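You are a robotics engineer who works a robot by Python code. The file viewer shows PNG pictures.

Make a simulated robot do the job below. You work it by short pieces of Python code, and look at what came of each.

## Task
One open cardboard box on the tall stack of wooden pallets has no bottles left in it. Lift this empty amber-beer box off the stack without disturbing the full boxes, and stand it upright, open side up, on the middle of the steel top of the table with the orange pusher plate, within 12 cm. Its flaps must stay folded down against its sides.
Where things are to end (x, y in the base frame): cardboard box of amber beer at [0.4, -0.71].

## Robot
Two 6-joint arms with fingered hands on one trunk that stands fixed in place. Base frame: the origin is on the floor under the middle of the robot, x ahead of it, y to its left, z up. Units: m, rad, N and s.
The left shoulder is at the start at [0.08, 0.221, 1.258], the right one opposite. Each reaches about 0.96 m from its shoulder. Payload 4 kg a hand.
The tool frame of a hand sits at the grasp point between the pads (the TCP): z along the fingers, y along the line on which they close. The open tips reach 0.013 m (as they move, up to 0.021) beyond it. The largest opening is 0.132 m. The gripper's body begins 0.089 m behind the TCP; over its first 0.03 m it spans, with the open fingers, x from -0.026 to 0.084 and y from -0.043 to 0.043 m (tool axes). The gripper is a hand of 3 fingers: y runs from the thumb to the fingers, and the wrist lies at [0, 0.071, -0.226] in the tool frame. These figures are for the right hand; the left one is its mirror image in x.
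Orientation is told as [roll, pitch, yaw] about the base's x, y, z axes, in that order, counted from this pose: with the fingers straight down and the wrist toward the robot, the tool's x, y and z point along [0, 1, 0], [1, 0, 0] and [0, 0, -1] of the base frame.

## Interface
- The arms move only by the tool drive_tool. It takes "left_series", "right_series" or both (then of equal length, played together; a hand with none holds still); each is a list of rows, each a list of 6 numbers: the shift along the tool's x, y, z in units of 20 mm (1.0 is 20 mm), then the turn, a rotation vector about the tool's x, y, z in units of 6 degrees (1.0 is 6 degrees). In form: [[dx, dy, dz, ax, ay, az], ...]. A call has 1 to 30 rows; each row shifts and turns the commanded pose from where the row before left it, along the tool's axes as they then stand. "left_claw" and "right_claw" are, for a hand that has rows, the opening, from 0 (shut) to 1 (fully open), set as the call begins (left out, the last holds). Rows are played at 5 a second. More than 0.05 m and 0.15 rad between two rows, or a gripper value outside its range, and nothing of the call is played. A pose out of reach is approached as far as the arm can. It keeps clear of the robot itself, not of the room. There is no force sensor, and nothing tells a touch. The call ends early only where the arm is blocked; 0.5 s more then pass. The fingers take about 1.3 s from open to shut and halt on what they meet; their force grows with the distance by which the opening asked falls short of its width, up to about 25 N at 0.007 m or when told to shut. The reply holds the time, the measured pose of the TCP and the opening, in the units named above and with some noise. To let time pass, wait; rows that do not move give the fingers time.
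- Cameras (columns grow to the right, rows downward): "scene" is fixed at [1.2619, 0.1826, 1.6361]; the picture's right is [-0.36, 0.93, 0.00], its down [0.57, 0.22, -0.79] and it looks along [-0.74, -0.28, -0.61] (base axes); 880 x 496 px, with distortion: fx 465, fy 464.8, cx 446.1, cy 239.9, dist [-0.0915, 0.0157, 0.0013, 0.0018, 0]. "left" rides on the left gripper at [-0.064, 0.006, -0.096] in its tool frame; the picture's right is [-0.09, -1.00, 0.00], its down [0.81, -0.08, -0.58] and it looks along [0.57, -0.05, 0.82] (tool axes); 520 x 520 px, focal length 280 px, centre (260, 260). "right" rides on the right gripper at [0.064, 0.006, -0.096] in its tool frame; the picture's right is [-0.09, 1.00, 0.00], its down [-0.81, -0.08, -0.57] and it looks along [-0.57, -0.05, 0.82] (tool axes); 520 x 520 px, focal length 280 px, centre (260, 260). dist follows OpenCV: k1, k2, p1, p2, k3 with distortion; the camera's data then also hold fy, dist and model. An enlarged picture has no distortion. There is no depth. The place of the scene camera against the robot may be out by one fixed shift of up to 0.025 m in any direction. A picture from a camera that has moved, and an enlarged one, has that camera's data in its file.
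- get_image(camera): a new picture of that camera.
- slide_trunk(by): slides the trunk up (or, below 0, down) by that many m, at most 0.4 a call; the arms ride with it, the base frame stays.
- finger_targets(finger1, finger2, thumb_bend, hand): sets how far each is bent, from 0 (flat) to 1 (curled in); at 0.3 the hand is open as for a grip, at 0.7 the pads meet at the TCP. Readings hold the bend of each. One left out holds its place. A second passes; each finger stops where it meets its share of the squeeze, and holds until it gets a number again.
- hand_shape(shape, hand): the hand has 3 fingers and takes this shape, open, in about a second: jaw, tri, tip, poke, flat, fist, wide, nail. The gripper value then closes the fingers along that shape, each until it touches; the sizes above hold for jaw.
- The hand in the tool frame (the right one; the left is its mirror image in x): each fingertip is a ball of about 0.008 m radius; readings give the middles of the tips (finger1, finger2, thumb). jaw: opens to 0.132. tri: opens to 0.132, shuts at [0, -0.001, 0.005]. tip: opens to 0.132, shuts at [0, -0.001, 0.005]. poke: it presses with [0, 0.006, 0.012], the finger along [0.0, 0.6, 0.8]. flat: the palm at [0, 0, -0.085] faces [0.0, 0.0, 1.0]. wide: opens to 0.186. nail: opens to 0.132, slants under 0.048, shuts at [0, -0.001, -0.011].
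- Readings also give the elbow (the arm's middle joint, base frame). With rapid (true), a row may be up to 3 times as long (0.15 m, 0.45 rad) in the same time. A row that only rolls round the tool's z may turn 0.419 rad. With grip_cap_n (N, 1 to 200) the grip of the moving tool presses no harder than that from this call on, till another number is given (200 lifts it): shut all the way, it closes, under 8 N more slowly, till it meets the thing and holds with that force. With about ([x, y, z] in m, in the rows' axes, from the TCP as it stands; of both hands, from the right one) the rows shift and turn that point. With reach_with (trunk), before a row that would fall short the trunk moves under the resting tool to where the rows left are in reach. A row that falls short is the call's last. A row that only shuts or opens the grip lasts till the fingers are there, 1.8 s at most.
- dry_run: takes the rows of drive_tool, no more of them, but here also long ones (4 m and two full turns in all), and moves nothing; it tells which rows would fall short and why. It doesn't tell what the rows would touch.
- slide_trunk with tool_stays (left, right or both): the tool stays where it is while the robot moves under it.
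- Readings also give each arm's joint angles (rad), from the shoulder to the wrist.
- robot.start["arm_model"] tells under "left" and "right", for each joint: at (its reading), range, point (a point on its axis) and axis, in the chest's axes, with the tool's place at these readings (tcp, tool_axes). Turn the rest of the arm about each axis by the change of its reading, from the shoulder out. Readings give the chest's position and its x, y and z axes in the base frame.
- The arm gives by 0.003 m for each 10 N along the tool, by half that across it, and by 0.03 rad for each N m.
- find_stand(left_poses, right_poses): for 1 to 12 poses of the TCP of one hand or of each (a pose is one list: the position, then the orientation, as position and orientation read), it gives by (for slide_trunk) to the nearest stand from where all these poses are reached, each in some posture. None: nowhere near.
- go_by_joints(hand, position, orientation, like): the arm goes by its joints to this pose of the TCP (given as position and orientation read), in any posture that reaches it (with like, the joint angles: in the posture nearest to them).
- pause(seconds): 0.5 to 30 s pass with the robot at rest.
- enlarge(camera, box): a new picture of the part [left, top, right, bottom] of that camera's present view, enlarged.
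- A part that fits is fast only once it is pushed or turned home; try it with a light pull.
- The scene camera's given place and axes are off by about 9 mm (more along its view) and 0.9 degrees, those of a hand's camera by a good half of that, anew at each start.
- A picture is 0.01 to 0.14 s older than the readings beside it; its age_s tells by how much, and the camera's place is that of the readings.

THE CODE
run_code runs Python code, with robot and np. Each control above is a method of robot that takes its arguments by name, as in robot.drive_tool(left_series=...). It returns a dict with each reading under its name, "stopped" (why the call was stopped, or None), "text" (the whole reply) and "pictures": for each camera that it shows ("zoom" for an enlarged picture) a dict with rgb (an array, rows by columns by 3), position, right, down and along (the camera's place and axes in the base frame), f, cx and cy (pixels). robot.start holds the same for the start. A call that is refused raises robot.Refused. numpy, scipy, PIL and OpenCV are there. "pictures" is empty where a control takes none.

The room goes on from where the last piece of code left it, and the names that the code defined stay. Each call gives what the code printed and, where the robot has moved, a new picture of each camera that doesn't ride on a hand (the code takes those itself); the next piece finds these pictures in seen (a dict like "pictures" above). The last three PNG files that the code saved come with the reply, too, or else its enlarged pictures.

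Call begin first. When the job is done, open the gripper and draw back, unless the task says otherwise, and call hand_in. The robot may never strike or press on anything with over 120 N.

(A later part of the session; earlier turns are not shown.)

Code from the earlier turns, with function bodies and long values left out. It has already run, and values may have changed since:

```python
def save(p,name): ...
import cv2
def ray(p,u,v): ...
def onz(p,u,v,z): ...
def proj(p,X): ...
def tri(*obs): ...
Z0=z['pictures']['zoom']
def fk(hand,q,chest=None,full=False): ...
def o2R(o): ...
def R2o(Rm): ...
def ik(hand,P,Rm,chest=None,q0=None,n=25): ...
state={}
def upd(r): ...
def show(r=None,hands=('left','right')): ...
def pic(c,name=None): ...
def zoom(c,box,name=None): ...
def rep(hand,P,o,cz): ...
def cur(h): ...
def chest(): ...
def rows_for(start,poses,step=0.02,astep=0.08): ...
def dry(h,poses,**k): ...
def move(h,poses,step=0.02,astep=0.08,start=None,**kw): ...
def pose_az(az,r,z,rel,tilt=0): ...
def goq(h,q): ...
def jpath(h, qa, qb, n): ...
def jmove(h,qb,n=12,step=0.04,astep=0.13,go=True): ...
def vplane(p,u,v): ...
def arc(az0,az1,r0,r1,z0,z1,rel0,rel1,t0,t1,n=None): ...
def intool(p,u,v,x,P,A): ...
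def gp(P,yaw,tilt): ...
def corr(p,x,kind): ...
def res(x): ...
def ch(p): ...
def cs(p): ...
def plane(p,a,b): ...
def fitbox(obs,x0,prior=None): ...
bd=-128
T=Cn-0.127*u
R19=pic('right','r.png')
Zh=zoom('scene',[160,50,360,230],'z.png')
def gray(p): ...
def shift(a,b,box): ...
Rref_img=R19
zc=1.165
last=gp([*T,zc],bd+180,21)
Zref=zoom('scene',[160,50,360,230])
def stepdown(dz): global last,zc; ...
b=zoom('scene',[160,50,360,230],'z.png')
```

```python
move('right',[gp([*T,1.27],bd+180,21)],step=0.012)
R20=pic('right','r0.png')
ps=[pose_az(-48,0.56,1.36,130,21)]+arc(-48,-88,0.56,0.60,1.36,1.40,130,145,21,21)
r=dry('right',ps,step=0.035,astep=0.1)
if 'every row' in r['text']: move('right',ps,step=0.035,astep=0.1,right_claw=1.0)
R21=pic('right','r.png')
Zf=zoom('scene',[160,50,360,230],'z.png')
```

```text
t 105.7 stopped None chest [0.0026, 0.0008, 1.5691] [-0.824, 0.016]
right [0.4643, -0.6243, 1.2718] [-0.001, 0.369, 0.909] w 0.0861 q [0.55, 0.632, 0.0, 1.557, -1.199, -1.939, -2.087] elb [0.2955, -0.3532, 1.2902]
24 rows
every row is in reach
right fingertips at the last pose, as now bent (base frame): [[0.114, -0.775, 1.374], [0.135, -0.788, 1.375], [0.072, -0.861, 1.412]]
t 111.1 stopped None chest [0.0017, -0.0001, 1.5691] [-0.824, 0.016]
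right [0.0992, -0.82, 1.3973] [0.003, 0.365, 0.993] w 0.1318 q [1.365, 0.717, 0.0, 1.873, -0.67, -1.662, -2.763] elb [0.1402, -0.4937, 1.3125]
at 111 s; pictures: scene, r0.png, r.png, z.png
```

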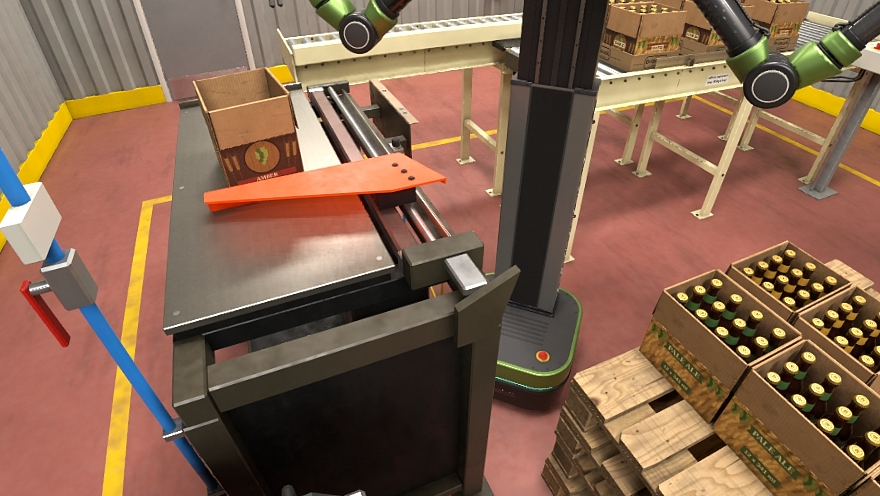

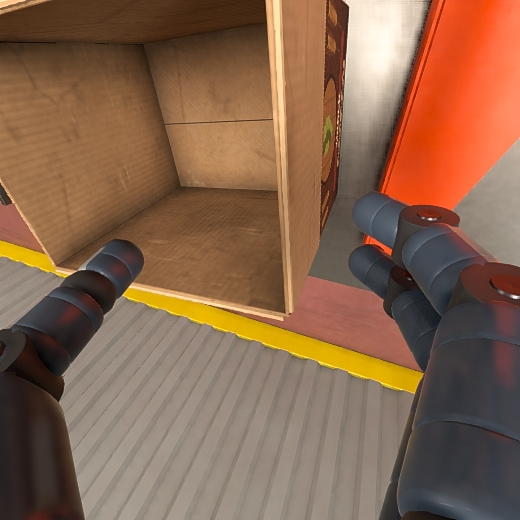

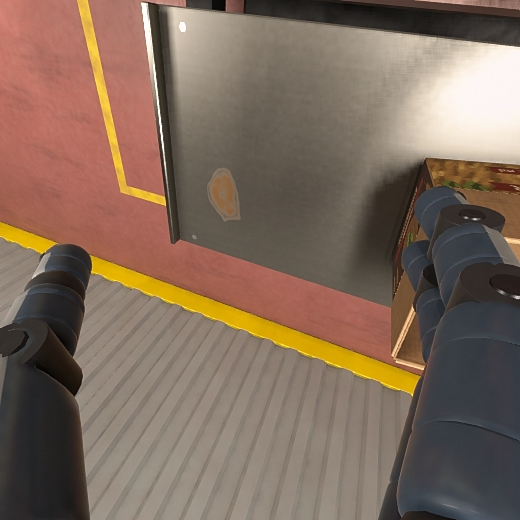

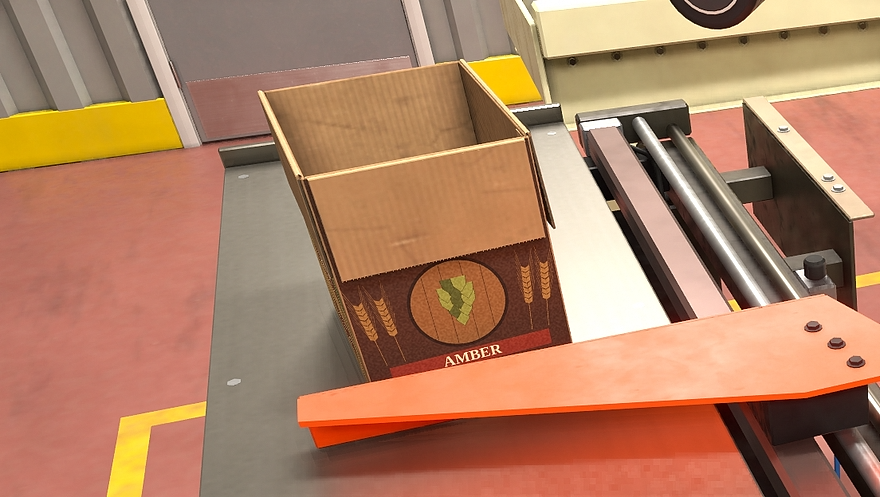

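```python
c_=cs(Zf)
obs=[(c_,'D',(302,178)),(c_,'A',(527,135)),(c_,'C',(260,92)),(c_,'B',(461,61))]
x,e=fitbox(obs,[0.385,-0.725,0.976,0,0,np.radians(-128)],prior=lambda x,R_:np.array([(x[2]-0.976)/0.003])); print(x[:3],np.degrees(x[3:]),e,'off target',np.linalg.norm(x[:2]-[0.4,-0.71]))
Zend=zoom('scene',[540,230,880,496],'z2.png')
for nm,bx in (('green1',(470,110,620,220)),('amber1',(540,40,720,130)),('amber2',(670,120,850,240)),('green2',(580,225,840,410))):
    print(nm,shift(Z0,Zend,bx))
ps=[pose_az(-88,0.60,1.39,160,10)]
r=dry('right',ps,step=0.03,astep=0.08)
if 'every row' in r['text']: move('right',ps,step=0.03,astep=0.08)
R22=pic('right','r.png')
Zq=zoom('scene',[250,70,330,160],'z.png')
```

```text
[ 0.3831 -0.7262  0.9753] [   0.5387    0.2173 -127.2337] 0.5889034001588225 off target 0.023460255739842603
green1 (-0.0, 0.0)
amber1 (0.0, -0.0)
amber2 (0.0, -0.0)
green2 (0.0, 0.0)
5 rows
every row is in reach
right fingertips at the last pose, as now bent (base frame): [[0.112, -0.747, 1.372], [0.135, -0.755, 1.372], [0.078, -0.891, 1.399]]
t 112.6 stopped None chest [0.0014, -0.0004, 1.5691] [-0.824, 0.016]
right [0.1021, -0.8201, 1.3909] [0.0, 0.169, 1.255] w 0.1318 q [1.463, 0.775, 0.0, 1.82, -0.326, -1.763, -2.922] elb [0.1108, -0.5103, 1.328]
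at 113 s; pictures: scene, z2.png, r.png, z.png
```

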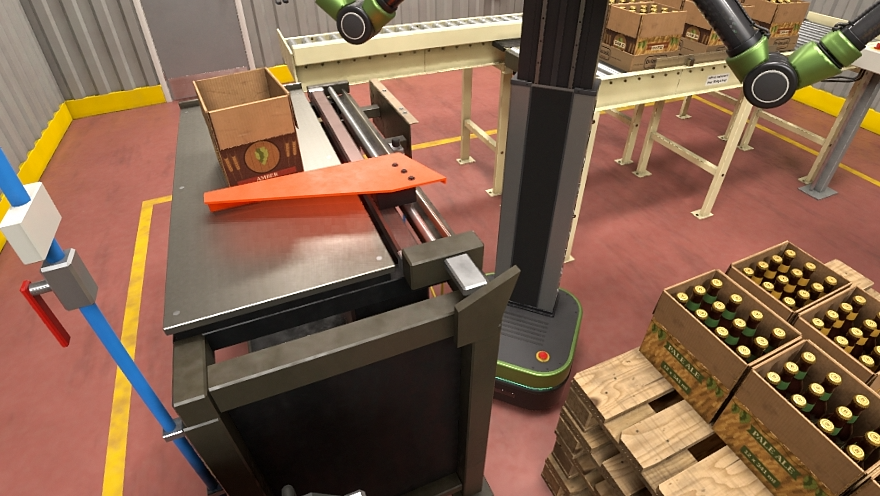

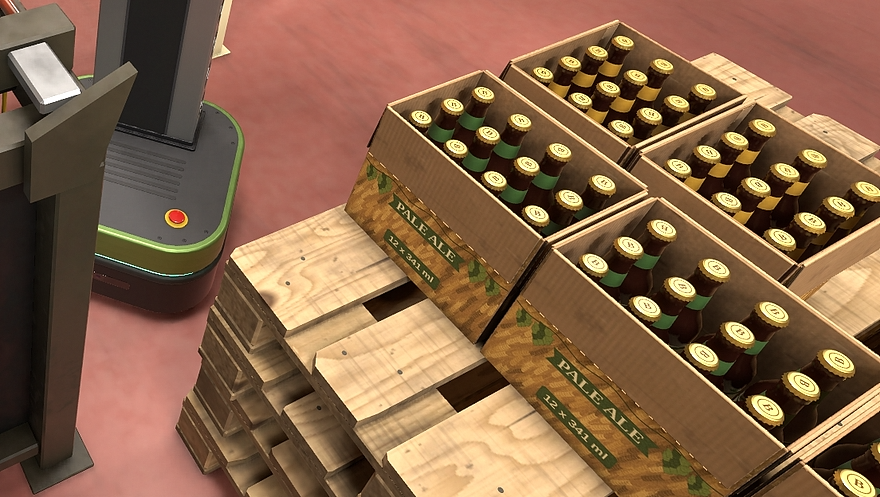

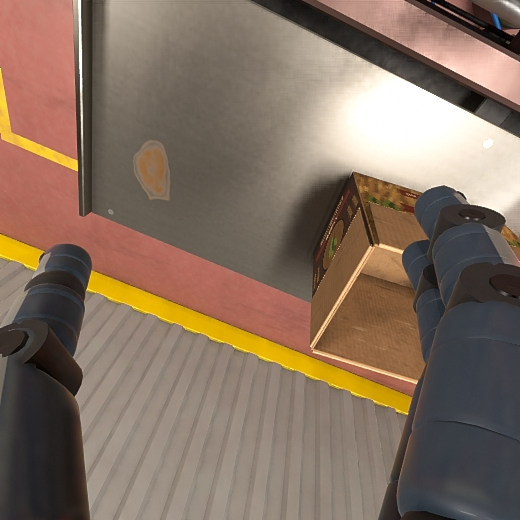

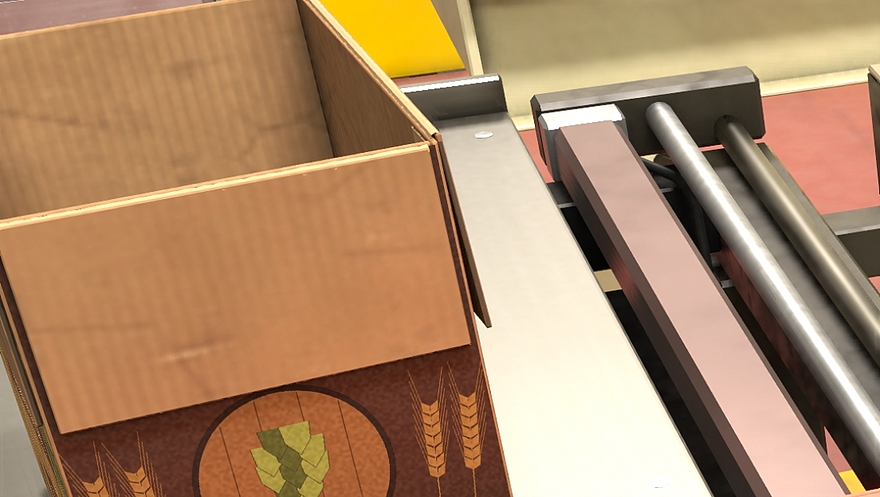

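Request:
hand_in()

```text
Handed in.
```

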